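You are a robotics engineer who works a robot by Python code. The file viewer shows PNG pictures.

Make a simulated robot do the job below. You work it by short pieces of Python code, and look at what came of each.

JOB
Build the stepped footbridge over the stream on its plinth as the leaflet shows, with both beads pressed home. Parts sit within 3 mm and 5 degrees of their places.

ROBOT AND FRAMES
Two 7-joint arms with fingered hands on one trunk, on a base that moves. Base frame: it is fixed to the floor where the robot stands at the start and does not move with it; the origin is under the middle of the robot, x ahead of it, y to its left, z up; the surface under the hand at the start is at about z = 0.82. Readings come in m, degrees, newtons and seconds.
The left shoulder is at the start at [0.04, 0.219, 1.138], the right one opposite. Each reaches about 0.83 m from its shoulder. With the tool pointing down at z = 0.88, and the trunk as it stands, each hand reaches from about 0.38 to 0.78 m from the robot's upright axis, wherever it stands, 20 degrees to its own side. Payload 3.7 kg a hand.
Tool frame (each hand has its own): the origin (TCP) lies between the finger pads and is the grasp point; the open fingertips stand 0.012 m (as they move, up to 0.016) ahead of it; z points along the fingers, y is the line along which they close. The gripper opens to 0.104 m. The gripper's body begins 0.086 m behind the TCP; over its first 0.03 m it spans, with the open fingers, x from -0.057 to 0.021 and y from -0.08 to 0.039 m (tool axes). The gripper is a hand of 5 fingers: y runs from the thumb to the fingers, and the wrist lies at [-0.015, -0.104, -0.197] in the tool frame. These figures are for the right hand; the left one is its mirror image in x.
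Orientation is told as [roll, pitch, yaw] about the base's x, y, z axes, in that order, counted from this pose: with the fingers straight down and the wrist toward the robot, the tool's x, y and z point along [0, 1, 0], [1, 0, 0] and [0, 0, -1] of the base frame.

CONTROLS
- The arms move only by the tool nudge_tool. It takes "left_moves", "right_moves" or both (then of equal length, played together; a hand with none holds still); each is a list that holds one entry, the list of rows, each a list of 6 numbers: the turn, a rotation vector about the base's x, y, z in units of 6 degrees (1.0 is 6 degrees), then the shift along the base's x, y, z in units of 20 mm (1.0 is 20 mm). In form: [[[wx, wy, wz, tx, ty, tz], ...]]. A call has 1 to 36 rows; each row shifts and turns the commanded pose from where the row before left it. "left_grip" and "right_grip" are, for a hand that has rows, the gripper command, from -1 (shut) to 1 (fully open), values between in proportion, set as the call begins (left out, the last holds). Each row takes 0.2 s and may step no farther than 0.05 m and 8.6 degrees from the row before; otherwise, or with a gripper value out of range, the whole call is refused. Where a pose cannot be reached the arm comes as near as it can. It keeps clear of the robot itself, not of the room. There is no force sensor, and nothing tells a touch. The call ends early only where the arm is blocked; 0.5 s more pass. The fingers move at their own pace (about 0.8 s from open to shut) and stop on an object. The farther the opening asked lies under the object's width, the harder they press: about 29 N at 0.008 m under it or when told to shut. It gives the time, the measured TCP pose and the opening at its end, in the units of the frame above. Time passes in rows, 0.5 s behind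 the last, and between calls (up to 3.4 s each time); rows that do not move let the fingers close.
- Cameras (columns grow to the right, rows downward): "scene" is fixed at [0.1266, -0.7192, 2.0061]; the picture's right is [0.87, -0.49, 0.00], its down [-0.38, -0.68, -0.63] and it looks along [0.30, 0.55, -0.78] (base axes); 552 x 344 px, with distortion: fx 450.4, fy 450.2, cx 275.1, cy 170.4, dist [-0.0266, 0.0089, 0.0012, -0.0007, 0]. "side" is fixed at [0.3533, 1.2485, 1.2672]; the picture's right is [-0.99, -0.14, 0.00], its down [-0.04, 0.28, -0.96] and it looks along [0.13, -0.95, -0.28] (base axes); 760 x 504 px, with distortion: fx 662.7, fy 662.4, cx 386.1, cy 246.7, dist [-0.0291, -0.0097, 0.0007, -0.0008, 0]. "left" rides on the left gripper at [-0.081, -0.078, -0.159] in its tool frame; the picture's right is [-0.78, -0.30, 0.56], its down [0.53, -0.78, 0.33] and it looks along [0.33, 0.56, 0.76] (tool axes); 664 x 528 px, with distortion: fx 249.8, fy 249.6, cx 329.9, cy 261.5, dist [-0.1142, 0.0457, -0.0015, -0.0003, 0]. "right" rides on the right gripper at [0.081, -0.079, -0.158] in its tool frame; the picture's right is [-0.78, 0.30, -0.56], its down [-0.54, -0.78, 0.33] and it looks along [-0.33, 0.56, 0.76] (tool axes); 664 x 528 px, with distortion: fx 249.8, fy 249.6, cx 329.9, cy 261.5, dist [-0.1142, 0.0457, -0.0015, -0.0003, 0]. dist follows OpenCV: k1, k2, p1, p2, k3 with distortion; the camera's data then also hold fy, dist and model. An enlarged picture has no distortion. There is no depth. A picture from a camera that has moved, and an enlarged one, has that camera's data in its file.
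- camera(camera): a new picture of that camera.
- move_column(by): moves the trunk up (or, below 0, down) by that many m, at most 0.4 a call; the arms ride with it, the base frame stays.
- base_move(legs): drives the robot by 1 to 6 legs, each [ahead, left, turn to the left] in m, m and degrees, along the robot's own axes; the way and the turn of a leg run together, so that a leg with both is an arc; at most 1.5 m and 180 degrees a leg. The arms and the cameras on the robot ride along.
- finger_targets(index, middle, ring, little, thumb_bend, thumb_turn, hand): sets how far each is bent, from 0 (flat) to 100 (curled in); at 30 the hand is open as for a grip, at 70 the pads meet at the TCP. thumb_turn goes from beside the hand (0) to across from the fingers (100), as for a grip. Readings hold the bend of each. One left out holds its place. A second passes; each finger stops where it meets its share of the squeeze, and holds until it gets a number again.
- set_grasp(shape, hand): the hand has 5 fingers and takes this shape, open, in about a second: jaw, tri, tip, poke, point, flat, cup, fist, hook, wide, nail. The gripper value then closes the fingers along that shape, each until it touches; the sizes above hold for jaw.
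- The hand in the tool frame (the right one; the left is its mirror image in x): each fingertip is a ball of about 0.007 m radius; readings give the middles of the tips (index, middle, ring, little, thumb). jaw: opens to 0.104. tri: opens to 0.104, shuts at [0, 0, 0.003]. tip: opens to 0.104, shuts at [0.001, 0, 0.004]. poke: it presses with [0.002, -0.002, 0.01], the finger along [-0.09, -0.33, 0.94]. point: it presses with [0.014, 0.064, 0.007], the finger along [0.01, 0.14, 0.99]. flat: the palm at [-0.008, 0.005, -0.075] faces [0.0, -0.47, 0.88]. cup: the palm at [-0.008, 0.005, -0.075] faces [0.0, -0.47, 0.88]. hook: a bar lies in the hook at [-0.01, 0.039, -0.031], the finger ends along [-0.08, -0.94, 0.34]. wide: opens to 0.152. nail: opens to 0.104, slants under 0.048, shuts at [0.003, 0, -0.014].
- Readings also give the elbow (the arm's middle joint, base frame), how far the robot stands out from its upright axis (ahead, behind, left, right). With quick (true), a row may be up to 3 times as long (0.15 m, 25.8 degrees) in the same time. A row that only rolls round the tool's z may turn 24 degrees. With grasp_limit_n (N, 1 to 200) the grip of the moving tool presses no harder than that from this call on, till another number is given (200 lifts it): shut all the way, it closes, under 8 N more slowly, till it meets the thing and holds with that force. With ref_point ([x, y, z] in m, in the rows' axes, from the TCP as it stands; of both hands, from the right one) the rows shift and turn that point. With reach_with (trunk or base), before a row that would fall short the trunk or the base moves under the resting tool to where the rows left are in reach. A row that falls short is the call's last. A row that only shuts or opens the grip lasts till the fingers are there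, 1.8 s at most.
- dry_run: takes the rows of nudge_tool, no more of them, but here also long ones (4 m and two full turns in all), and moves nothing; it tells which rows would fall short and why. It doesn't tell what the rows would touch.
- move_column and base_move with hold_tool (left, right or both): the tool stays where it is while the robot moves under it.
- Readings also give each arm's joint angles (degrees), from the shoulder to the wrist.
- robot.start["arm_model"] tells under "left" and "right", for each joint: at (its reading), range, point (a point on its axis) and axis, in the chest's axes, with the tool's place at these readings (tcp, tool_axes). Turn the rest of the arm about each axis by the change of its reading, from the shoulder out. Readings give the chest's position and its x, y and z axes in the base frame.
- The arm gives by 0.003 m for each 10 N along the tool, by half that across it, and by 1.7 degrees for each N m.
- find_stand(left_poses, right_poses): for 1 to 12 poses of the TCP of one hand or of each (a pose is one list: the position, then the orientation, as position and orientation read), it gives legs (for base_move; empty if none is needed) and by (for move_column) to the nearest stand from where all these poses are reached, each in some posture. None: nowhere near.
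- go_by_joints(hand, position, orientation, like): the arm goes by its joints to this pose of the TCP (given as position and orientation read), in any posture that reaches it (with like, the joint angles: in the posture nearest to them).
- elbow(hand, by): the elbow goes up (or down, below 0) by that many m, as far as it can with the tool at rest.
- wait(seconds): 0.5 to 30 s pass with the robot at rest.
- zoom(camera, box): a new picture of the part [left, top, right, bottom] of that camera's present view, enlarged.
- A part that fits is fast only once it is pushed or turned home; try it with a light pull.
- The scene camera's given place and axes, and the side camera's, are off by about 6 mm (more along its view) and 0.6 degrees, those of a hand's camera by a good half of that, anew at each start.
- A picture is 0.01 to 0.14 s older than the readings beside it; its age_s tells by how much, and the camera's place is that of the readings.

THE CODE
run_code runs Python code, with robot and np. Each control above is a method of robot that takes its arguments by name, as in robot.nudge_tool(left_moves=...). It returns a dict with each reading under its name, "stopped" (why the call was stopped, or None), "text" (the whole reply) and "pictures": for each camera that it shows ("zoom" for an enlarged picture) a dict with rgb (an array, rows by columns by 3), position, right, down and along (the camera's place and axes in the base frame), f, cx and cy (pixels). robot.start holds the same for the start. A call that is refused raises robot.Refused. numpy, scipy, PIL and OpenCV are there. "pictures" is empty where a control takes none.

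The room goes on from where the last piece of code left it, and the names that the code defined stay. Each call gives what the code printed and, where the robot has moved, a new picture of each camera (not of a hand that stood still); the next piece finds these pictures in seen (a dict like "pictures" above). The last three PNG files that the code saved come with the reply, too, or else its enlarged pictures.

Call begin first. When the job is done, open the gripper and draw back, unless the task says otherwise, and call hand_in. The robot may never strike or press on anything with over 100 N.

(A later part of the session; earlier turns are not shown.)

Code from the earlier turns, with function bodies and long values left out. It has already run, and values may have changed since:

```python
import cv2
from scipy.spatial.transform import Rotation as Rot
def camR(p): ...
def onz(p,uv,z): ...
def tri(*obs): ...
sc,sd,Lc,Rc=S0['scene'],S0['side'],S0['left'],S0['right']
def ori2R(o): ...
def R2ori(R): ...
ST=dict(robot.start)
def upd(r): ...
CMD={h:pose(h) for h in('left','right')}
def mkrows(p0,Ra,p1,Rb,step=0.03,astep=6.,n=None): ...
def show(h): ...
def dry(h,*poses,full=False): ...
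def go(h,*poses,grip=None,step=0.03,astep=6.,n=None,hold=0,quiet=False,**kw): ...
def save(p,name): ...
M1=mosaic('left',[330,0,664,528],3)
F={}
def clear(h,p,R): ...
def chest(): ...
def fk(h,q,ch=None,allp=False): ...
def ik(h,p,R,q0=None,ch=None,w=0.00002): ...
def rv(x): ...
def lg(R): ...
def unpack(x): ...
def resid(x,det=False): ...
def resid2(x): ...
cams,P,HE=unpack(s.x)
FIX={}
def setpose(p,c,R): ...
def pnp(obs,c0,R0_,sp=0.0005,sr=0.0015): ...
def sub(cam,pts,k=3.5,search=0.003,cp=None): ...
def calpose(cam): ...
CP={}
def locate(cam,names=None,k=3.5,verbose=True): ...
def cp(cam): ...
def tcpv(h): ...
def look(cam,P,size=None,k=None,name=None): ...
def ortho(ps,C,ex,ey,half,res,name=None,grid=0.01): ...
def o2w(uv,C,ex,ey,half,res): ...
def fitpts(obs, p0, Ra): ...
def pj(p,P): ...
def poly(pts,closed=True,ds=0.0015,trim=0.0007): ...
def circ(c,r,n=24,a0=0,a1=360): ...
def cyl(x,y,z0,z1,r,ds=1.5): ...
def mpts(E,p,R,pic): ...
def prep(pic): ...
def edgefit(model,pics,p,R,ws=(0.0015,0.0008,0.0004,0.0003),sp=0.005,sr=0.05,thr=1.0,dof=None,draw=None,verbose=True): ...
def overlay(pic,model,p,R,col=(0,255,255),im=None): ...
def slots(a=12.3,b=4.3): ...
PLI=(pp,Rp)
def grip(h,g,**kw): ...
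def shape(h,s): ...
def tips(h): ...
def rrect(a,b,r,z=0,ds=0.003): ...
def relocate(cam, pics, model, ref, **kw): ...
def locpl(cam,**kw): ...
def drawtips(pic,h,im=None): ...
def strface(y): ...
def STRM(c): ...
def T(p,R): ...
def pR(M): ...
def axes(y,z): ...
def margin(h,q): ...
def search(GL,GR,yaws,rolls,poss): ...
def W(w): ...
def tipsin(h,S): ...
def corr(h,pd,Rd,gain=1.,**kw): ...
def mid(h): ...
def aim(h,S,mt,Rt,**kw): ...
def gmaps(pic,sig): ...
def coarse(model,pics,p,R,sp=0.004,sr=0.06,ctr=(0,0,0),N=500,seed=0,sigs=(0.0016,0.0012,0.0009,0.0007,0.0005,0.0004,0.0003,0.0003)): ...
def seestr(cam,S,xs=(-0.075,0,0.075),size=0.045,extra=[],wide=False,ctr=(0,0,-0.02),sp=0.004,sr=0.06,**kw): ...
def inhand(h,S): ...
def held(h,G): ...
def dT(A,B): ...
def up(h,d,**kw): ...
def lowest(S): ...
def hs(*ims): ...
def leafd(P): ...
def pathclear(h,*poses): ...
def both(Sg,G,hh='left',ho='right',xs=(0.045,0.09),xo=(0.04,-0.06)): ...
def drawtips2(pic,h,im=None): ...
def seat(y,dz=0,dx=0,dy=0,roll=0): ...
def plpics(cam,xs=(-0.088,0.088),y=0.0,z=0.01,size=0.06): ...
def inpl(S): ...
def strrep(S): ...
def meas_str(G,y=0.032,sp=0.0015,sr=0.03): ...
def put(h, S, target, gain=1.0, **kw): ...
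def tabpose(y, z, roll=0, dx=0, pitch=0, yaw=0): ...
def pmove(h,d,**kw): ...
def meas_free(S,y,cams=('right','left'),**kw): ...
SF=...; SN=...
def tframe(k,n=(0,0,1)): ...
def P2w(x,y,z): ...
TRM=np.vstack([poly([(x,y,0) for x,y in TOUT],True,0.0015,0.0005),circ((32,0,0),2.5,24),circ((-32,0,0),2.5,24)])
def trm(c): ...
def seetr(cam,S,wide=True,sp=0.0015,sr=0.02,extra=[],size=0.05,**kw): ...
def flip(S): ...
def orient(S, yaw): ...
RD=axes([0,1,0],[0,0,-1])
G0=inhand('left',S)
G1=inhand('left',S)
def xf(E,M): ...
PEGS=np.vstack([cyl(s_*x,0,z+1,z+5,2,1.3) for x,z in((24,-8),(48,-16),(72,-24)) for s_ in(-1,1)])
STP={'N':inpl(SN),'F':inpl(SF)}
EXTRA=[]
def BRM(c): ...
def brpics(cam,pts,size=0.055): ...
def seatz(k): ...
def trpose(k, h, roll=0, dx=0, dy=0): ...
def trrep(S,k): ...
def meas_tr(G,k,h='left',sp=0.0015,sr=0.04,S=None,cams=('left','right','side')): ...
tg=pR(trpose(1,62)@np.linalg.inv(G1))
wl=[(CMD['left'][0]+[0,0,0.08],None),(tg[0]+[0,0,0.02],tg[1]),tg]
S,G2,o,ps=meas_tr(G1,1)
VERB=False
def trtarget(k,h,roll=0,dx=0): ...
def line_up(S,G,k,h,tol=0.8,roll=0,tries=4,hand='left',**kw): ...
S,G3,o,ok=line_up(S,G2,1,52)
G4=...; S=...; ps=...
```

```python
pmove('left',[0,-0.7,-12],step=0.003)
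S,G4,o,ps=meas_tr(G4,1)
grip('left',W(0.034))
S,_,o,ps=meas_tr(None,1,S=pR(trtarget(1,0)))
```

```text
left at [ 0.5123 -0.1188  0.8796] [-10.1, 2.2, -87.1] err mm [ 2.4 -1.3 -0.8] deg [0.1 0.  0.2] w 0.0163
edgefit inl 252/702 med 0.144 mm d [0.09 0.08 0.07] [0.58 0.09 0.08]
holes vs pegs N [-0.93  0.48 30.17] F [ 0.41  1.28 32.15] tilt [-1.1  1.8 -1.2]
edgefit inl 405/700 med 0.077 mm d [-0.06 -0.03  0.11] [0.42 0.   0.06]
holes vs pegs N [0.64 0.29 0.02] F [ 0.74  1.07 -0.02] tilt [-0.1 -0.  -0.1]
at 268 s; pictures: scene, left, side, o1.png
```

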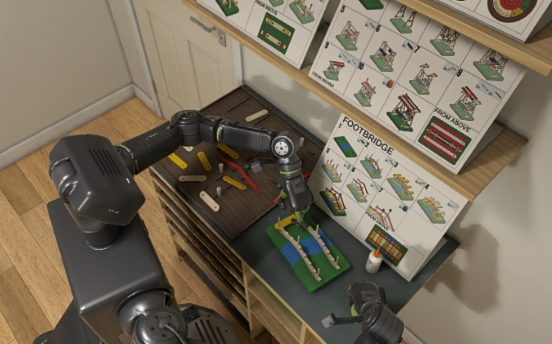

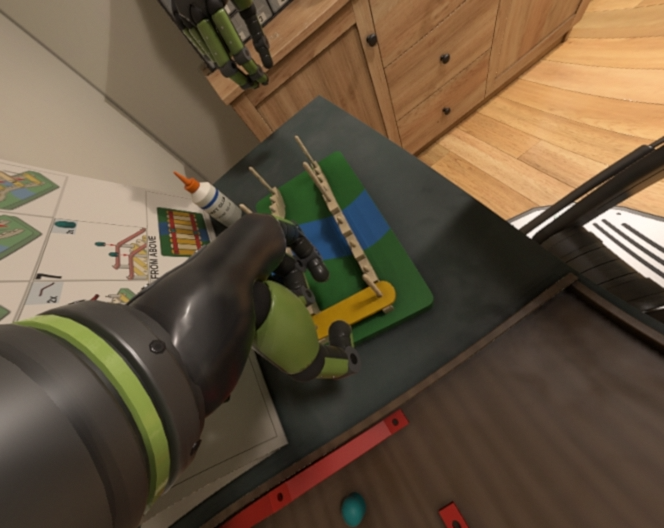

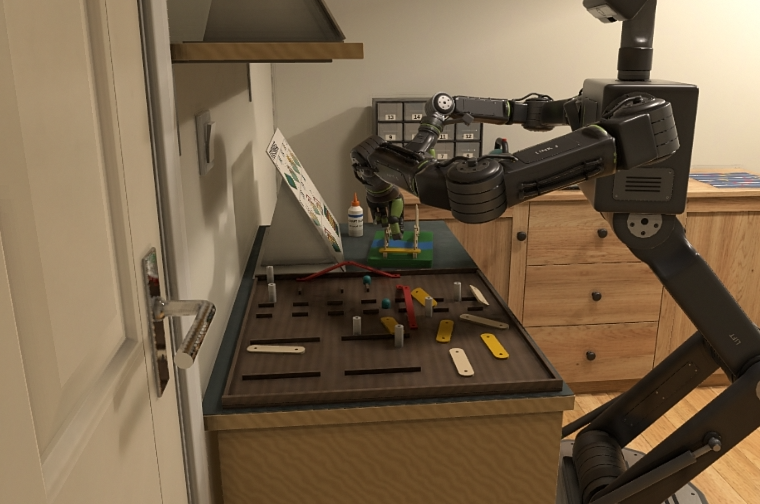

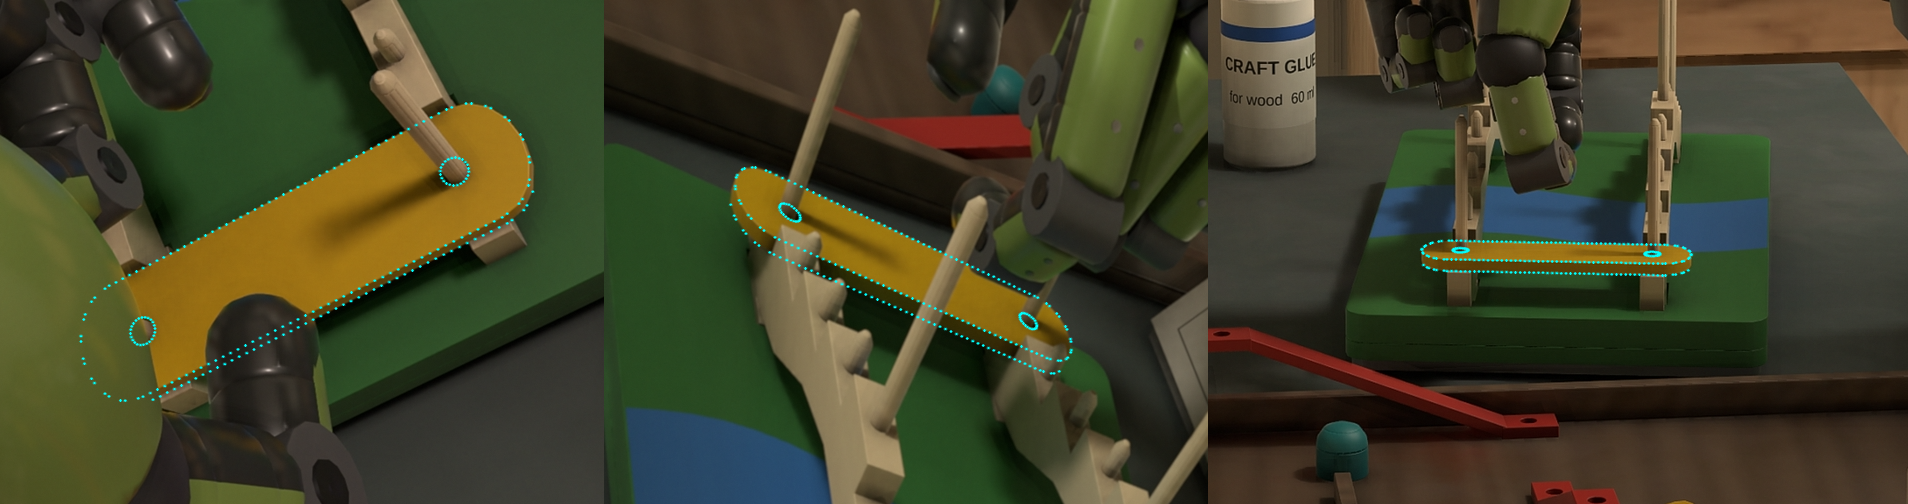

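```python
up('left',0.06,step=0.015)
EXTRA.append((TRM,inpl(S)));PLACED={1:S}
OUTL=rrect(118,70,8,0,0.002)
def update_bridge(cams=('left','right','side'),draw=False):
    ps=[]
    for c in cams:
        if c=='side': ps.append(look(c,P2w(0,0,40),k=6.5))
        else: ps+=brpics(c,[(-80,0,25),(0,0,40),(80,0,25)],0.06)
    p,R=edgefit(OUTL,ps,*PLI,ws=(0.0008,0.0004),dof=(1,1,0,0,0,1),verbose=False)
    d=dT(T(*PLI),T(p,R));print('plinth vs map',d)
    for nm in 'NF':
        mdl=lambda c:(lambda e:np.vstack([e[e[:,2]>-0.0442],PEGS]))(STRM(c))
        Sx=edgefit(mdl,ps,*pR(T(*PLI)@STP[nm]),ws=(0.0008,0.0004,0.0003),sp=0.0005,sr=0.01,verbose=False);STP[nm]=strrep(Sx)
    if draw: save(hs(*[overlay(q,BRM,*PLI)[:504] for q in (ps[1],ps[-2],ps[-1])]),'o1.png')
    return ps
update_bridge()
go('left',([0.44,0.10,0.95],[0,0,-30]),([0.43,0.27,0.93],[0,5,0]))
locate('left')
TR={}
for k in('Y2','Y3','Y4','Y5','C1','C2','C3'):
    best=None;S0_=tframe(k)
    ps=[look('left',S0_[0],0.05),look('side',S0_[0],k=6.5)]
    rolls=(-30,-20,20,30) if k in('Y2','C1') else (0,)
    for rl in rolls:
        Sx=(S0_[0],S0_[1]@rv([np.radians(rl),0,0]));Sx=coarse(trm,ps,*Sx,sp=0.0004,sr=0.06,N=200,sigs=(0.001,0.0007,0.0004));Sx=edgefit(trm,ps,*Sx,ws=(0.0008,0.0004,0.0003),verbose=False)
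        sc_=0
        for q in ps:
            X,Tt=mpts(TRM,*Sx,q);u=pj(q,X)[0].astype(np.float32);sc_+=np.linalg.norm(cv2.remap(gmaps(q,1.),u[None,:,0],u[None,:,1],cv2.INTER_LINEAR)[0],axis=1).sum()
        if best is None or sc_>best[0]: best=(sc_,Sx)
    TR[k]=best[1];print(k,TR[k][0],'normal',TR[k][1][:,2],'x',TR[k][1][:,0])
    if k in('Y2','C1'): save(hs(*[overlay(q,trm,*TR[k]) for q in ps]),k+'.png')
```

```text
left at [ 0.5105 -0.1161  0.9381] [-10.2, 2.3, -87.2] err mm [ 0.6  1.4 -2.3] deg [0.2 0.1 0.1] w 0.0336
plinth vs map (array([ 0. ,  0.1, -0. ]), array([ 0., -0., -0.]))
tabs [-88.41 -31.54  -9.88] [ 87.59 -32.05  -9.19] rot [ 0.07 -0.22 -0.17]
tabs [-88.38  32.6  -10.01] [87.62 32.   -9.4 ] rot [ 0.21 -0.2  -0.2 ]
left at [0.431  0.2708 0.9318] [-0.1, 4.8, 0.3] err mm [1.  0.8 1.8] deg [-0.1 -0.2  0.3] w 0.0336
locate left 25 shift [-0.74  2.28  0.5 ] maxres 2.84
Y2 [0.4402 0.1036 0.8354] normal [0.2276 0.117  0.9667] x [-0.4621  0.8868  0.0015]
Y3 [0.4811 0.2371 0.8353] normal [ 0.0204 -0.1026  0.9945] x [-0.3647  0.9254  0.1029]
Y4 [0.3931 0.238  0.8308] normal [-0.0059  0.0002  1.    ] x [0.0362 0.9993 0.    ]
Y5 [0.3139 0.2856 0.8308] normal [-0.0052 -0.0014  1.    ] x [-0.2967  0.955  -0.0002]
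C1 [0.3391 0.0772 0.8359] normal [-0.504  -0.1251  0.8546] x [-0.2431  0.97   -0.0013]
C2 [0.33   0.1897 0.8308] normal [0.0008 0.0009 1.    ] x [-0.8863  0.4631  0.0003]
C3 [0.363  0.3483 0.8308] normal [-0.0045 -0.0011  1.    ] x [-0.2371  0.9715  0.    ]
at 273 s; pictures: scene, left, side, Y2.png, C1.png
```

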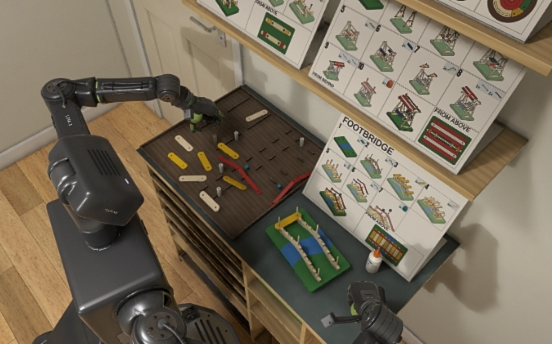

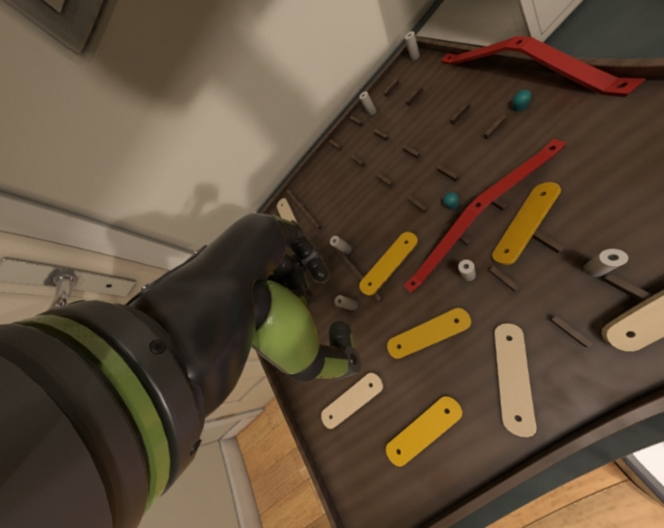

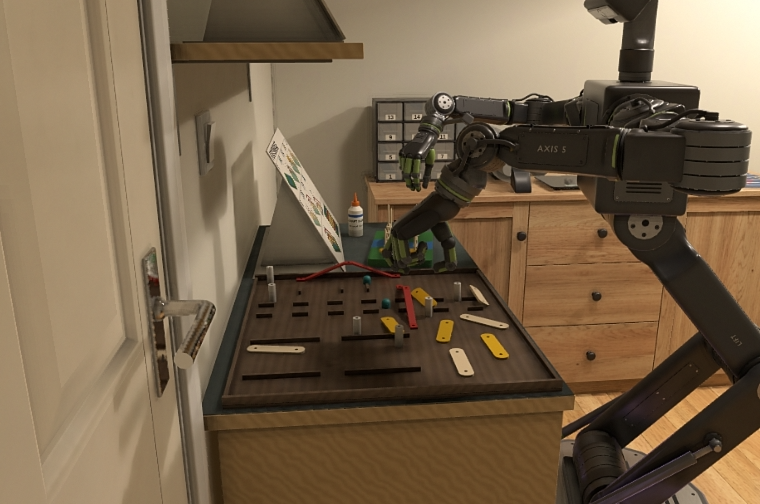

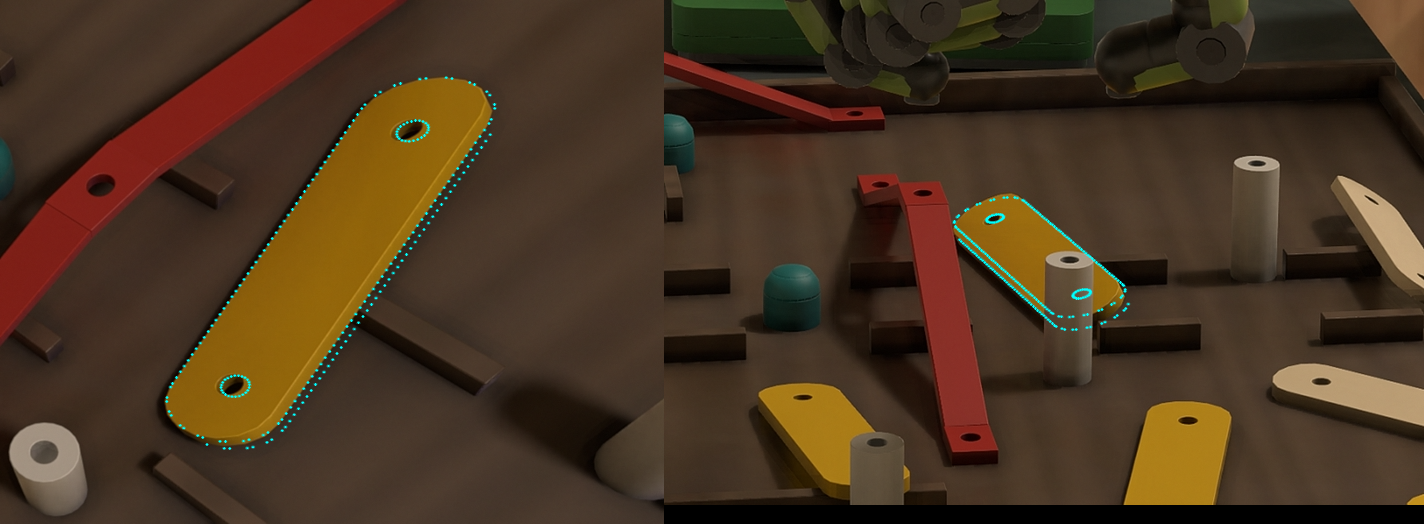

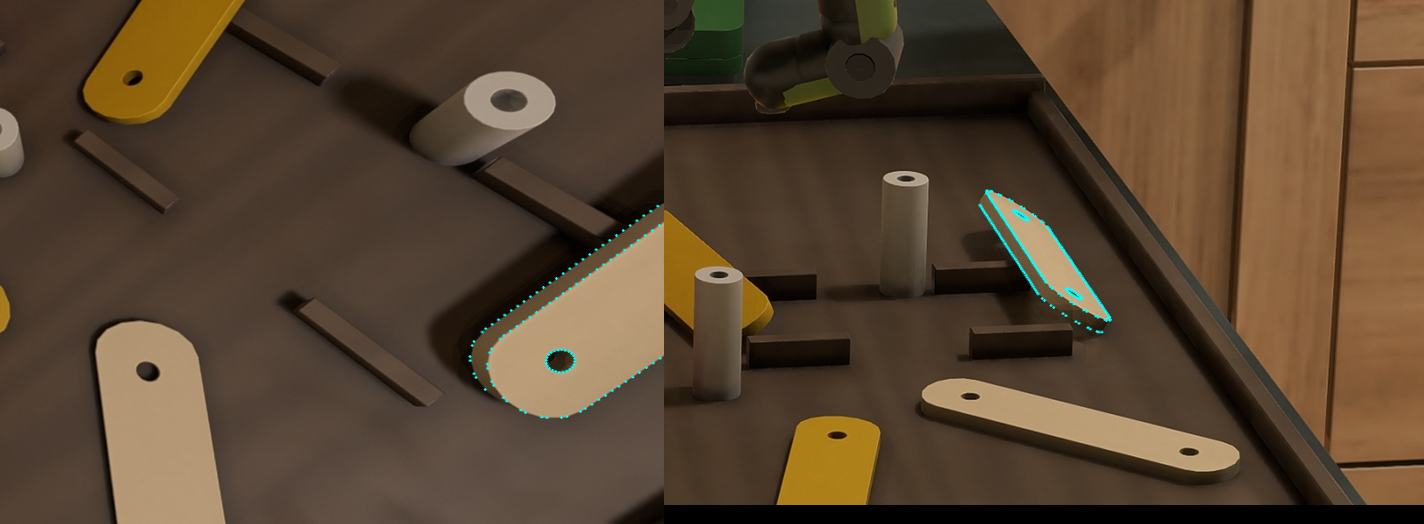

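```python
def flatS(S,z=0.8307): return np.r_[S[0][:2],z],rv([0,0,np.arctan2(S[1][1,0],S[1][0,0])])
for nm in 'NF':
    M=STP[nm];STP[nm]=T([M[0,3],M[1,3],0.044],rv([0,0,np.arctan2(M[1,0],M[0,0])]))
def update_bridge(cams=('left','right','side'),draw=False):
    ps=[]
    for c in cams:
        if c=='side': ps.append(look(c,P2w(0,0,40),k=6.5))
        else: ps+=brpics(c,[(-80,0,25),(0,0,40),(80,0,25)],0.06)
    p,R=edgefit(OUTL,ps,*PLI,ws=(0.0008,0.0004),dof=(1,1,0,0,0,1),verbose=False)
    print('plinth vs map',dT(T(*PLI),T(p,R)))
    for nm in 'NF':
        mdl=lambda c:(lambda e:np.vstack([e[e[:,2]>-0.0442],PEGS]))(STRM(c))
        Sx=edgefit(mdl,ps,*pR(T(*PLI)@STP[nm]),ws=(0.0008,0.0004,0.0003),sp=0.0005,sr=0.01,dof=(1,1,0,0,0,1),verbose=False);STP[nm]=strrep(Sx)
    if draw: save(hs(*[overlay(q,BRM,*PLI)[:504] for q in (ps[1],ps[-2],ps[-1])]),'o1.png')
    return ps
def relsee(h,S,model=trm,size=0.05):
    # the part's place as this hand's camera sees it, its orientation being known
    CP.pop(h,None);ps=[look(h,S[0],size)]
    Sx=coarse(model,ps,*S,sp=0.0015,sr=0.002,N=200,sigs=(0.0012,0.0008,0.0005,0.0003))
    p,R=edgefit(model,ps,*Sx,ws=(0.0006,0.0004,0.0003),sr=0.001,verbose=False)
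    return (p,R),ps
def where(h,S,names=None):
    # camera pose from the hole map when enough holes are seen
    c0,Ra=calpose(h);o=sub(h,{n:F[n] for n in F if np.linalg.norm(F[n]-c0)<0.36 and n[:2] not in('Y2','C1')},3.0)
    if len(o)>=3:
        c,R,e=pnp(list(o.values()),c0,Ra,sp=0.001);CP[h]=(c,R,ST['time']);return S
    print('few holes');return relsee(h,S)[0]
def pick_flat(S,key,h='left',xoff=0.,zc=2.4,force=5,Rt=None,w=0.032,model=trm):
    Rt=RD if Rt is None else Rt
    if ST[h+'_shape']!='nail': shape(h,'nail')
    grip(h,W(w));CP.pop(h,None)
    aim(h,S,[xoff,0,45],Rt,quiet=True);aim(h,S,[xoff,0,13],Rt,step=0.012,quiet=True)
    Sx=where(h,S);aim(h,Sx,[xoff,0,6.5],Rt,step=0.005,quiet=True)
    Sx=where(h,S);print('pre',tipsin(h,Sx)[[0,4]].tolist());aim(h,Sx,[xoff,0,zc],Rt,step=0.004,quiet=True,gain=1)
    Sx=where(h,S);tp=tipsin(h,Sx)[[0,4]];print('down',tp.tolist())
    if tp[:,2].mean()>zc+0.9 or abs(tp[:,1].mean())>2:
        aim(h,Sx,[xoff,0,zc],Rt,quiet=True,gain=0.8);Sx=where(h,S);print('down',tipsin(h,Sx)[[0,4]].tolist())
    for n in list(F):
        if n.startswith(key): F.pop(n)
    G0=inhand(h,Sx)
    grip(h,-1,grasp_limit_n=force);upd(robot.wait(seconds=1.5));print('closed',ST[h+'_gripper_width'])
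    up(h,0.016,step=0.008,quiet=True);upd(robot.wait(seconds=1.5))
    where(h,S);Sx=held(h,G0);Sx,ps=seetr(h,Sx,extra=[look('side',Sx[0],k=6.5)],sp=0.0025,sr=0.1);G=inhand(h,Sx)
    print('lifted',ST[h+'_gripper_width'],tipsin(h,Sx)[[0,4]].tolist(),Sx[0],dT(G0,G))
    save(hs(*[overlay(q,trm,*Sx)[:504] for q in ps]),'o1.png');return G
G1=pick_flat(orient(flatS(TR['Y4']),0),'Y4')
```

```text
pre [[0.3, 23.5, 4.8], [0.9, -23.3, 6.4]]
down [[0.8, 22.3, 2.6], [0.7, -24.2, 4.4]]
down [[0.7, 22.4, 2.2], [0.5, -24.1, 3.9]]
closed 0.0171
edgefit inl 279/420 med 0.067 mm d [ 0.01 -0.01  0.03] [-0.08 -0.78 -0.25]
lifted 0.0165 [[-0.7, 17.0, 2.6], [-0.9, -16.0, 4.7]] [0.3924 0.2379 0.8437] (array([ 1.1, -1.3, -1.1]), array([ 0.6, 11.4, -0.3]))
at 282 s; pictures: scene, left, side, o1.png
```

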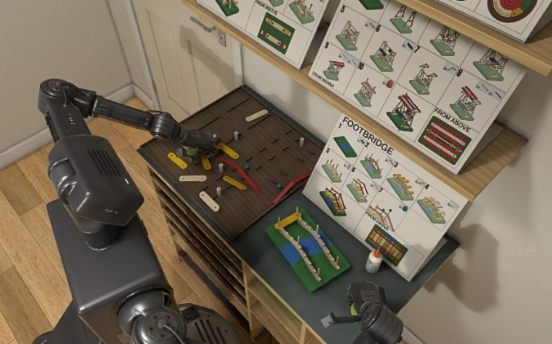

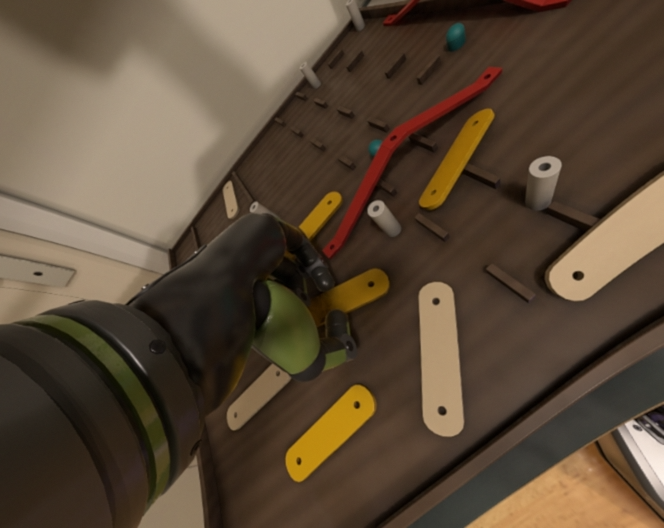

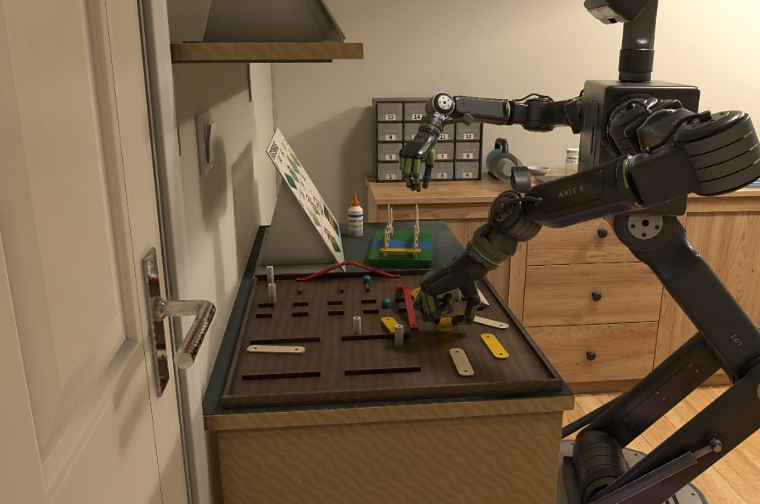

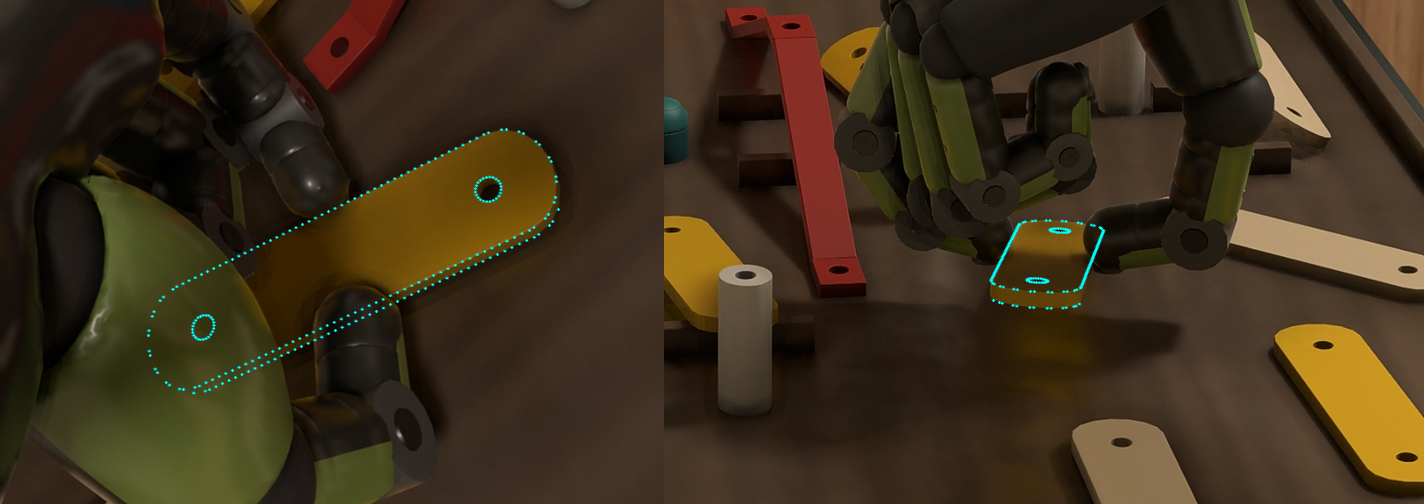

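```python
def carry(G,target,h='left',zsafe=0.965,via=[]):
    tg=pR(target@np.linalg.inv(G));p,R=CMD[h]
    zt=max(zsafe,tg[0][2])
    w=[(np.r_[p[:2],max(p[2],0.90)],R)]+via+[(np.r_[(p[:2]*0.35+tg[0][:2]*0.65),zt],rv(0.75*lg(tg[1]@R.T))@R),(np.r_[tg[0][:2],zt],tg[1]),tg]
    c=pathclear(h,*w);r=robot.dry_run(**{h+'_moves':[sum([mkrows(*a,*b,step=0.08,astep=15) for a,b in zip([CMD[h]]+w[:-1],[(np.array(x),ori2R(y) if np.ndim(y)==1 else y) for x,y in w])],[])]}) if not via else {'text':'every row'}
    if 'every row' not in r['text'] or min(c[:2])<0.015: print(r['text']);raise RuntimeError('path')
    go(h,*w,step=0.02,astep=4)
carry(G1,trtarget(9,62));update_bridge()
S,G2,o,ps=meas_tr(G1,9);print(dT(G1,G2))
S,G3,o,ok=line_up(S,G2,9,52)
if ok:
    put('left',S,trtarget(9,44),step=0.003,astep=2,gain=1)
    S,G4,o,ps=meas_tr(G3,9);print(dT(G3,G4))
```

```text
left clear shelf 0.078 leaflet 0.132 lowest z 0.819
left at [ 0.5274 -0.3082  0.9112] [-11.5, 0.6, -85.9] err mm [2.5 0.9 1. ] deg [-0.1 -0.1 -0.1] w 0.0159
plinth vs map (array([-0.9,  0. , -0. ]), array([-0.,  0.,  0.]))
tabs [-88.69 -31.56  -9.4 ] [ 87.31 -32.12  -9.4 ] rot [ 0.   -0.   -0.18]
tabs [-88.54  32.43  -9.4 ] [87.46 31.89 -9.4 ] rot [-0.    0.   -0.17]
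edgefit inl 251/702 med 0.163 mm d [ 0.11 -0.08 -0.  ] [ 0.51  0.16 -0.07]
holes vs pegs N [ 0.9   3.23 59.38] F [-1.27  2.93 65.01] tilt [2.2 5.1 1.7]
(array([ 0.2, -0.3, -1. ]), array([1.7, 5.1, 1.8]))
edgefit inl 335/704 med 0.089 mm d [-0.07 -0.01 -0.02] [ 0.59 -0.03 -0.03]
holes vs pegs N [-0.02 -0.25 51.71] F [ 1.93 -0.31 52.59] tilt [-0.5  0.8 -1.9]
edgefit inl 322/702 med 0.100 mm d [-0.09  0.06  0.08] [-0.09 -0.05  0.14]
holes vs pegs N [-0.19 -1.41 51.02] F [ 0.31 -1.44 51.59] tilt [ 0.3  0.5 -0.6]
edgefit inl 335/702 med 0.096 mm d [ 0.05 -0.01 -0.03] [ 0.69 -0.03 -0.13]
holes vs pegs N [ 0.85  0.35 50.82] F [ 1.03  0.33 50.67] tilt [-0.3 -0.1 -0.3]
edgefit inl 331/702 med 0.090 mm d [-0.02 -0.   -0.02] [ 0.32 -0.02  0.  ]
holes vs pegs N [-0.75  0.72 51.83] F [-0.61  0.7  52.02] tilt [-0.2  0.2 -0.3]
at 294 s; pictures: scene, left, side, o1.png
```

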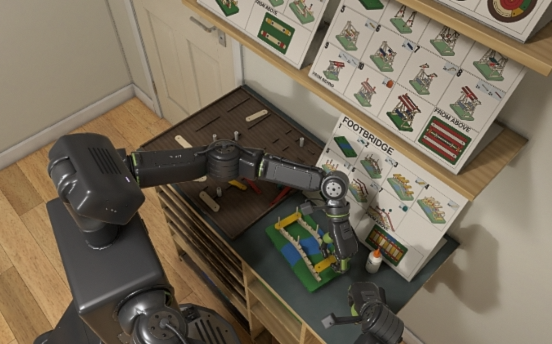

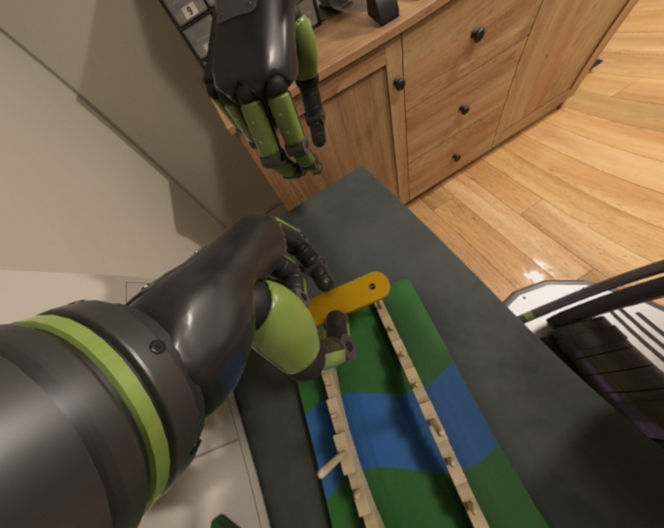

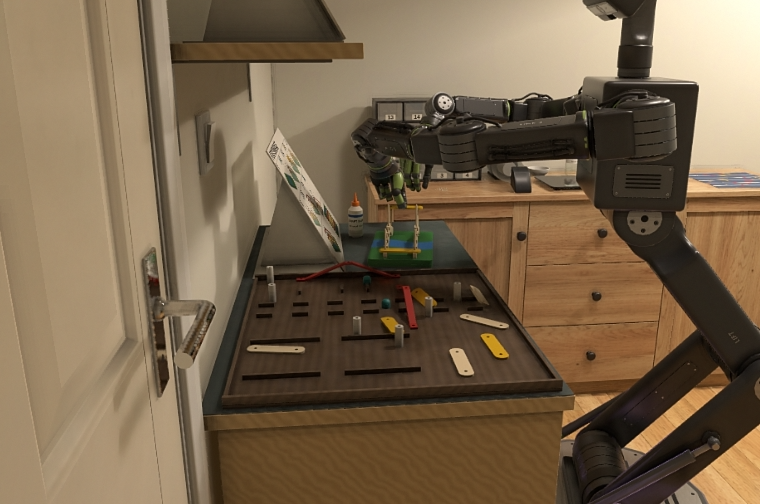

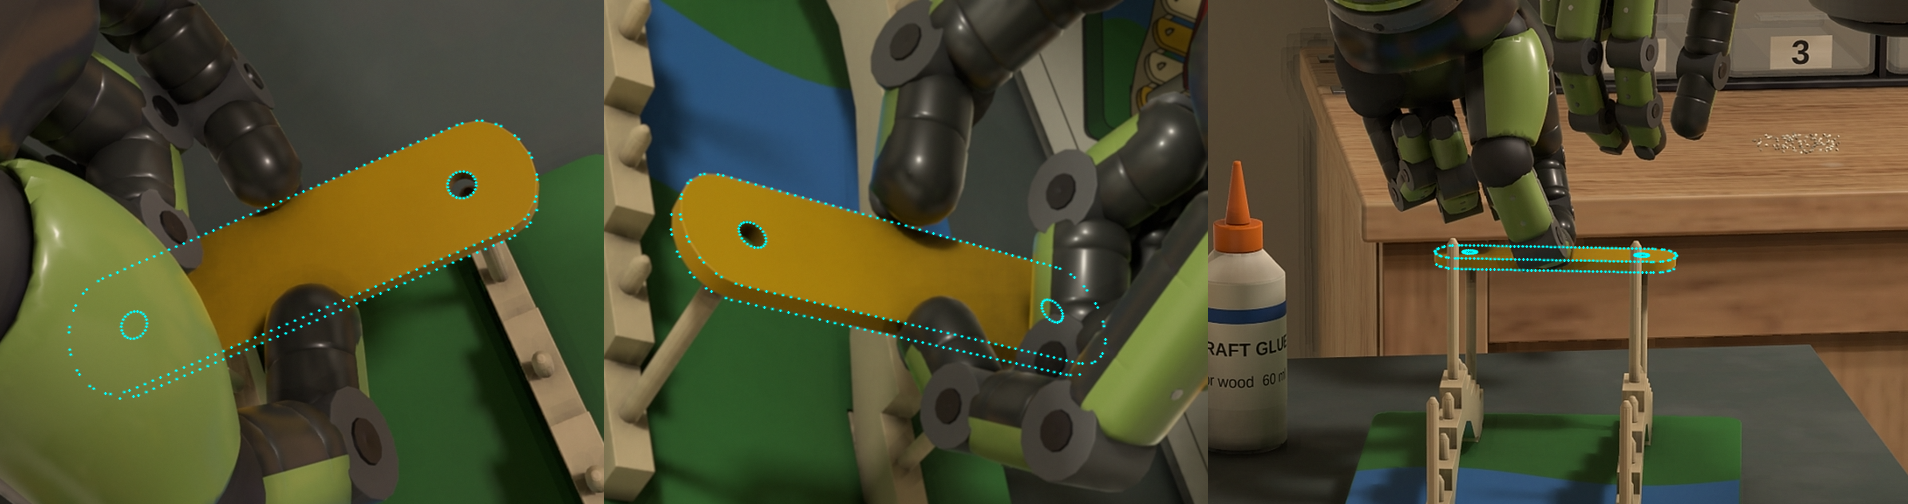

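```python
def putl(h,S,target,lat=0.5,**kw):
    t=target.copy();t[:2,3]=S[0][:2]+lat*(target[:2,3]-S[0][:2]);return put(h,S,t,**kw)
def line_up(S,G,k,h,tol=1.0,roll=0,tries=5,hand='left',**kw):
    for i in range(tries):
        putl(hand,S,trtarget(k,h,roll),lat=1 if i==0 else 0.55,step=0.005,astep=2,quiet=True)
        S,G,o,ps=meas_tr(G,k,hand,**kw)
        if np.hypot(o[:,0],o[:,1]).max()<tol and abs(o[0,2]-o[1,2])<1.5: return S,G,o,True
    return S,G,o,False
def thread(S,G,k):
    putl('left',S,trtarget(k,44),step=0.003,astep=2,quiet=True)
    S,G,o,ps=meas_tr(G,k)
    if o[:,2].max()>46 or np.hypot(o[:,0],o[:,1]).max()>2.5: print('NOT THREADED');return S,G,False
    putl('left',S,trtarget(k,34),step=0.003,astep=2,quiet=True)
    S,G,o,ps=meas_tr(G,k)
    grip('left',W(0.034))
    S,_,o,ps=meas_tr(None,k,S=pR(trtarget(k,0)))
    return S,G,np.abs(o[:,2]).max()<0.8
S,G4,ok=thread(S,G3,9);print(ok)
```

```text
edgefit inl 234/700 med 0.168 mm d [-0.01 -0.01 -0.07] [ 0.28 -0.04 -0.13]
holes vs pegs N [ 0.4  -0.24 43.55] F [ 0.38 -0.32 46.27] tilt [ 0.6  2.4 -0.1]
NOT THREADED
False
at 295 s; pictures: scene, left, side, o1.png
```

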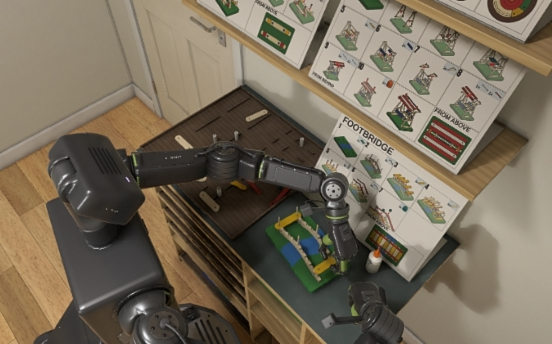

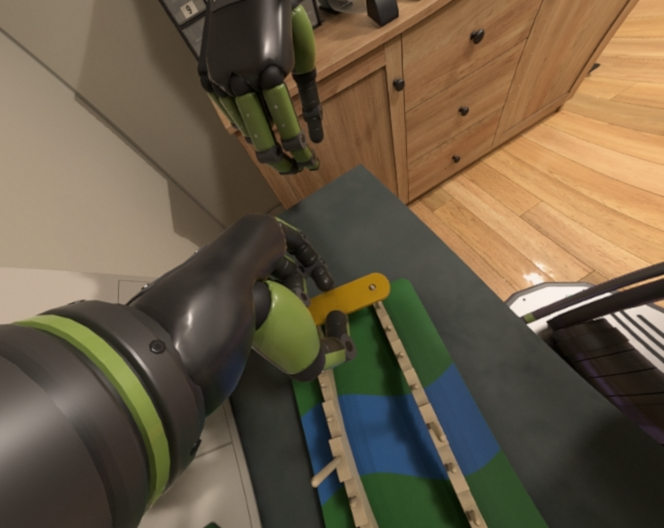

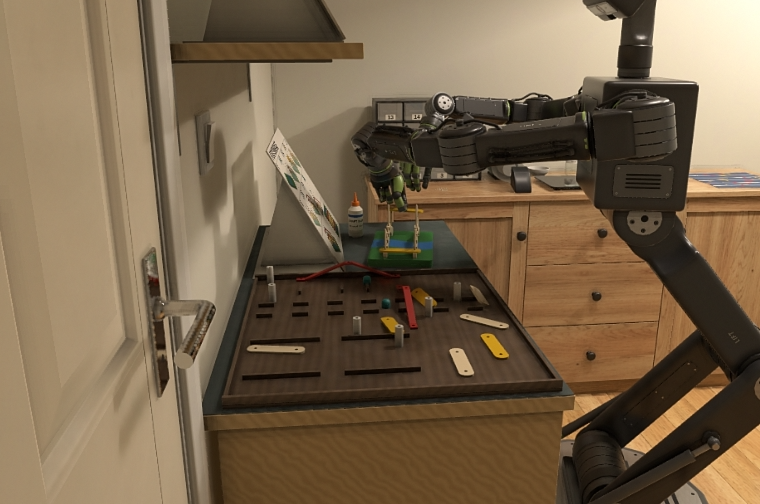

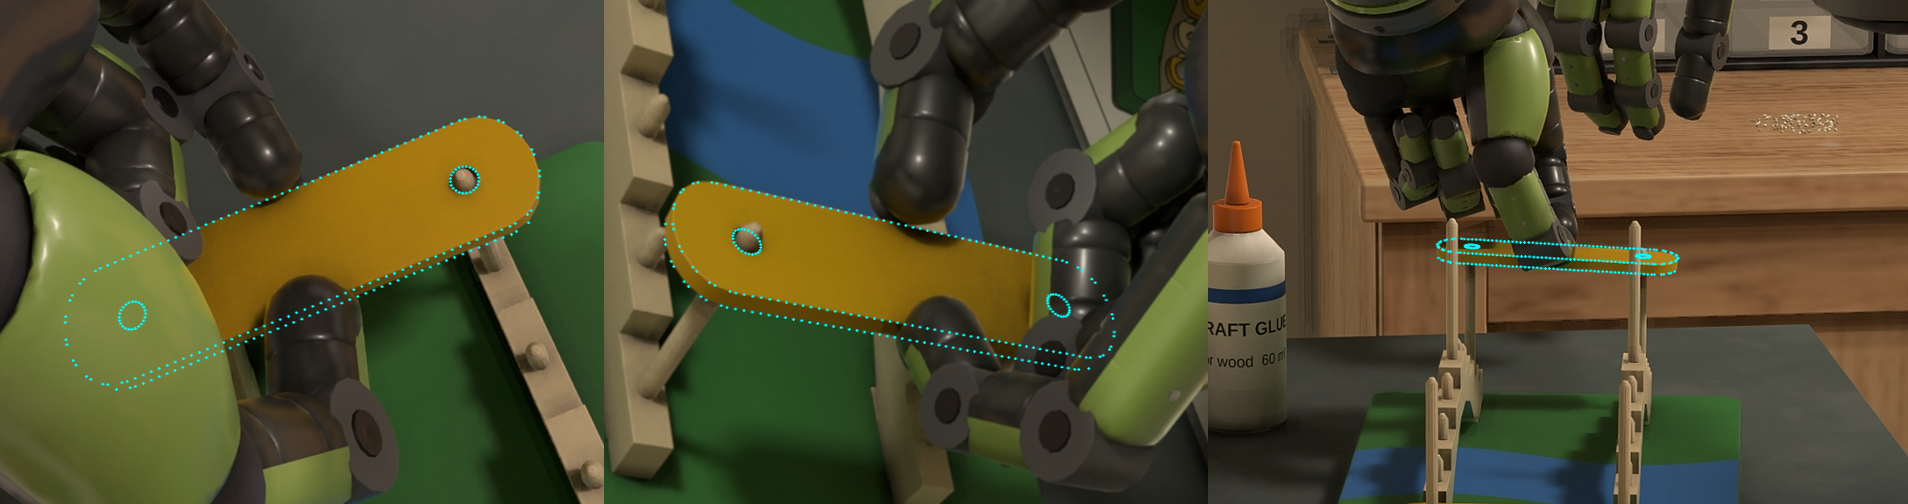

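```python
pmove('left',[0,0,-6],step=0.002)
S,G4,o,ps=meas_tr(G4,9)
if o[:,2].max()<43:
    pmove('left',[0,0,-3],step=0.002)
    grip('left',W(0.034))
    S,_,o,ps=meas_tr(None,9,S=pR(trtarget(9,0)))
```

```text
left at [ 0.5236 -0.3074  0.8865] [-17.9, 2.2, -86.1] err mm [ 1.7  0.7 -1. ] deg [ 0.   0.1 -0.2] w 0.0158
edgefit inl 288/700 med 0.137 mm d [-0.05 -0.03 -0.01] [ 0.23 -0.15 -0.07]
holes vs pegs N [ 0.11  0.45 35.92] F [ 0.19  0.37 38.73] tilt [ 0.3  2.5 -0.2]
left at [ 0.5243 -0.3078  0.8836] [-17.9, 2.1, -86.0] err mm [ 2.4  0.3 -0.9] deg [-0.1  0.  -0.1] w 0.0158
edgefit inl 297/698 med 0.129 mm d [-0.06 -0.05 -0.08] [-0.98  0.04  0.02]
holes vs pegs N [0.78 0.17 0.75] F [0.69 0.15 0.51] tilt [ 1.6 -0.2 -0.1]
at 298 s; pictures: scene, left, side, o1.png
```

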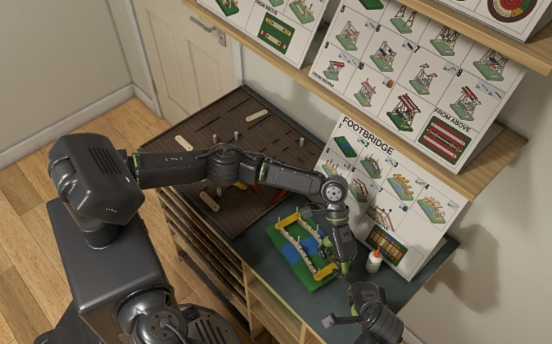

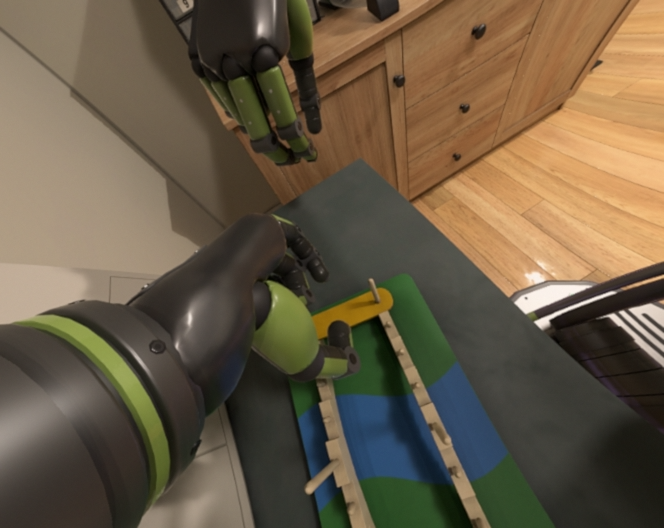

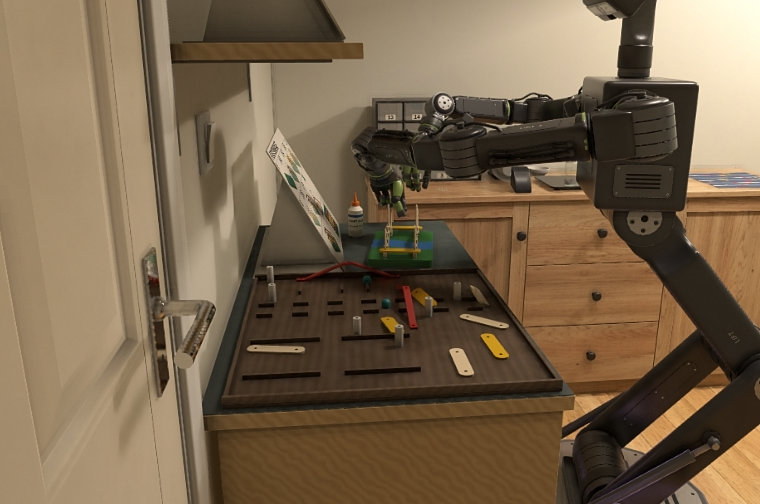

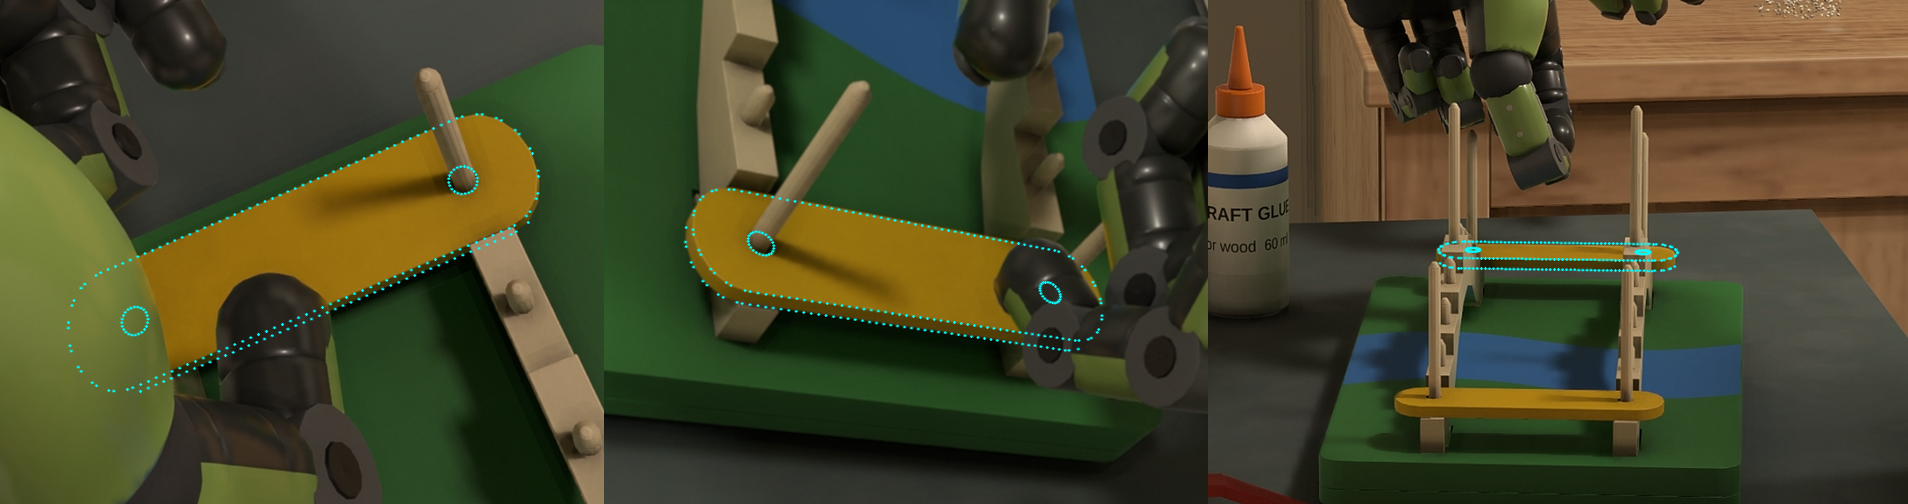

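```python
up('left',0.06,step=0.015)
EXTRA.append((TRM,inpl(S)));PLACED[9]=S
M1c=setpose(M1,*cams[0]) if len(cams)==15 else M1
c1=tri((M1c,(437,1362)),(setpose(sd,*FIX['side']),(562,381)));print(c1)
a=onz(M1c,(432,1345),0.839);b=onz(M1c,(1075,180),0.839);print(a,b)
u=(b-a)/np.linalg.norm(b-a);RIMN=np.array([-u[1],u[0],0]);RIMN*=np.sign(RIMN[0]);RIMP=a
for k in TR: print(k,(TR[k][0]-a)@RIMN)
go('left',([0.45,0.0,0.96],[0,0,-60]),([0.38,0.25,0.93],[0,0,0]))
S=orient(flatS(TR['Y5']),17);print(dry('left',(S[0]+[0,0,0.02],S[1]@RD),(S[0]+[0,0,-0.012],S[1]@RD))['stopped']);show('left')
```

```text
left at [ 0.5233 -0.3076  0.9446] [-17.9, 2.2, -86.1] err mm [1.4 0.5 0.1] deg [ 0.   0.1 -0.2] w 0.0335
(array([0.2232, 0.4016, 0.836 ]), array([0.0002, 0.0002]))
[0.2298 0.3963 0.839 ] [ 0.3422 -0.0337  0.839 ]
Y2 0.12960553683349027
Y3 0.20292387640086332
Y4 0.117952845094803
Y5 0.05341004267550302
C1 0.025106766981341833
C2 0.04468027564366964
C3 0.1167980480756129
left at [0.3822 0.2497 0.9277] [-0.3, 0.0, 0.1] err mm [ 2.2 -0.3 -2.3] deg [-0.3 -0.   0.1] w 0.0335
every row is in reach
left fingertips at the last pose, as now bent (base frame): [[0.339, 0.29, 0.831], [0.309, 0.293, 0.866], [0.301, 0.307, 0.873], [0.297, 0.317, 0.88], [0.292, 0.276, 0.833]]
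None
left pos [0.3822 0.2497 0.9277] ori [-0.3, 0.0, 0.1] w 0.0335 elbow [0.0049, 0.379, 1.1472] J [82.6, 104.8, -87.1, 131.6, 68.8, -53.2, 34.4]
at 305 s; pictures: scene, left, side
```

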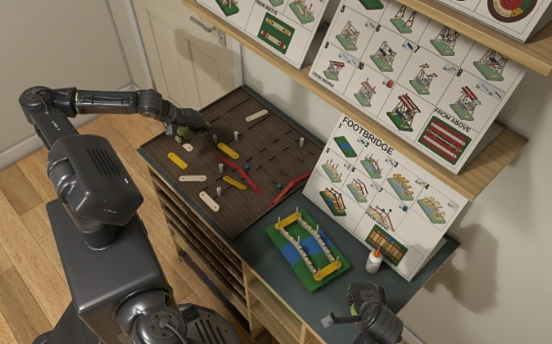

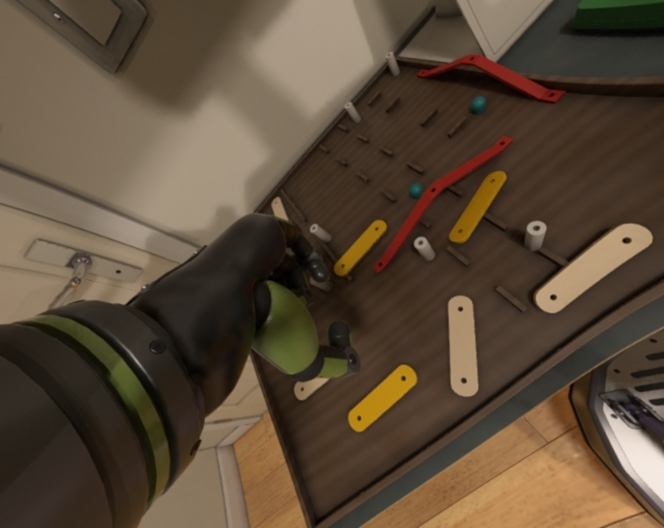

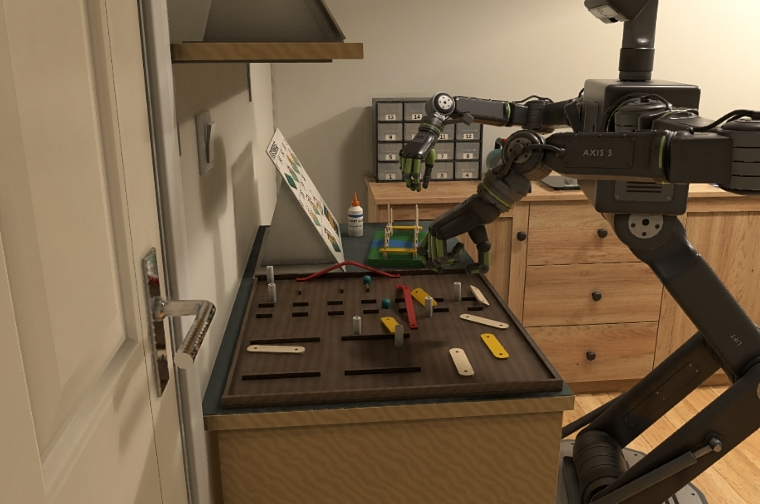

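```python
G1=pick_flat(S,'Y5',xoff=3.0,w=0.029)
```

```text
pre [[3.3, 22.8, 6.1], [3.2, -22.5, 7.4]]
down [[3.0, 24.0, 2.5], [2.9, -21.1, 4.0]]
closed 0.0169
edgefit inl 253/470 med 0.065 mm d [-0.06  0.05  0.01] [ 0.1  -0.17 -0.05]
lifted 0.0158 [[3.7, 16.1, 3.5], [2.1, -15.8, 4.3]] [0.3161 0.2857 0.8432] (array([ 0.5,  1.5, -1.1]), array([-1.7,  7.4,  0.4]))
at 314 s; pictures: scene, left, side, o1.png
```

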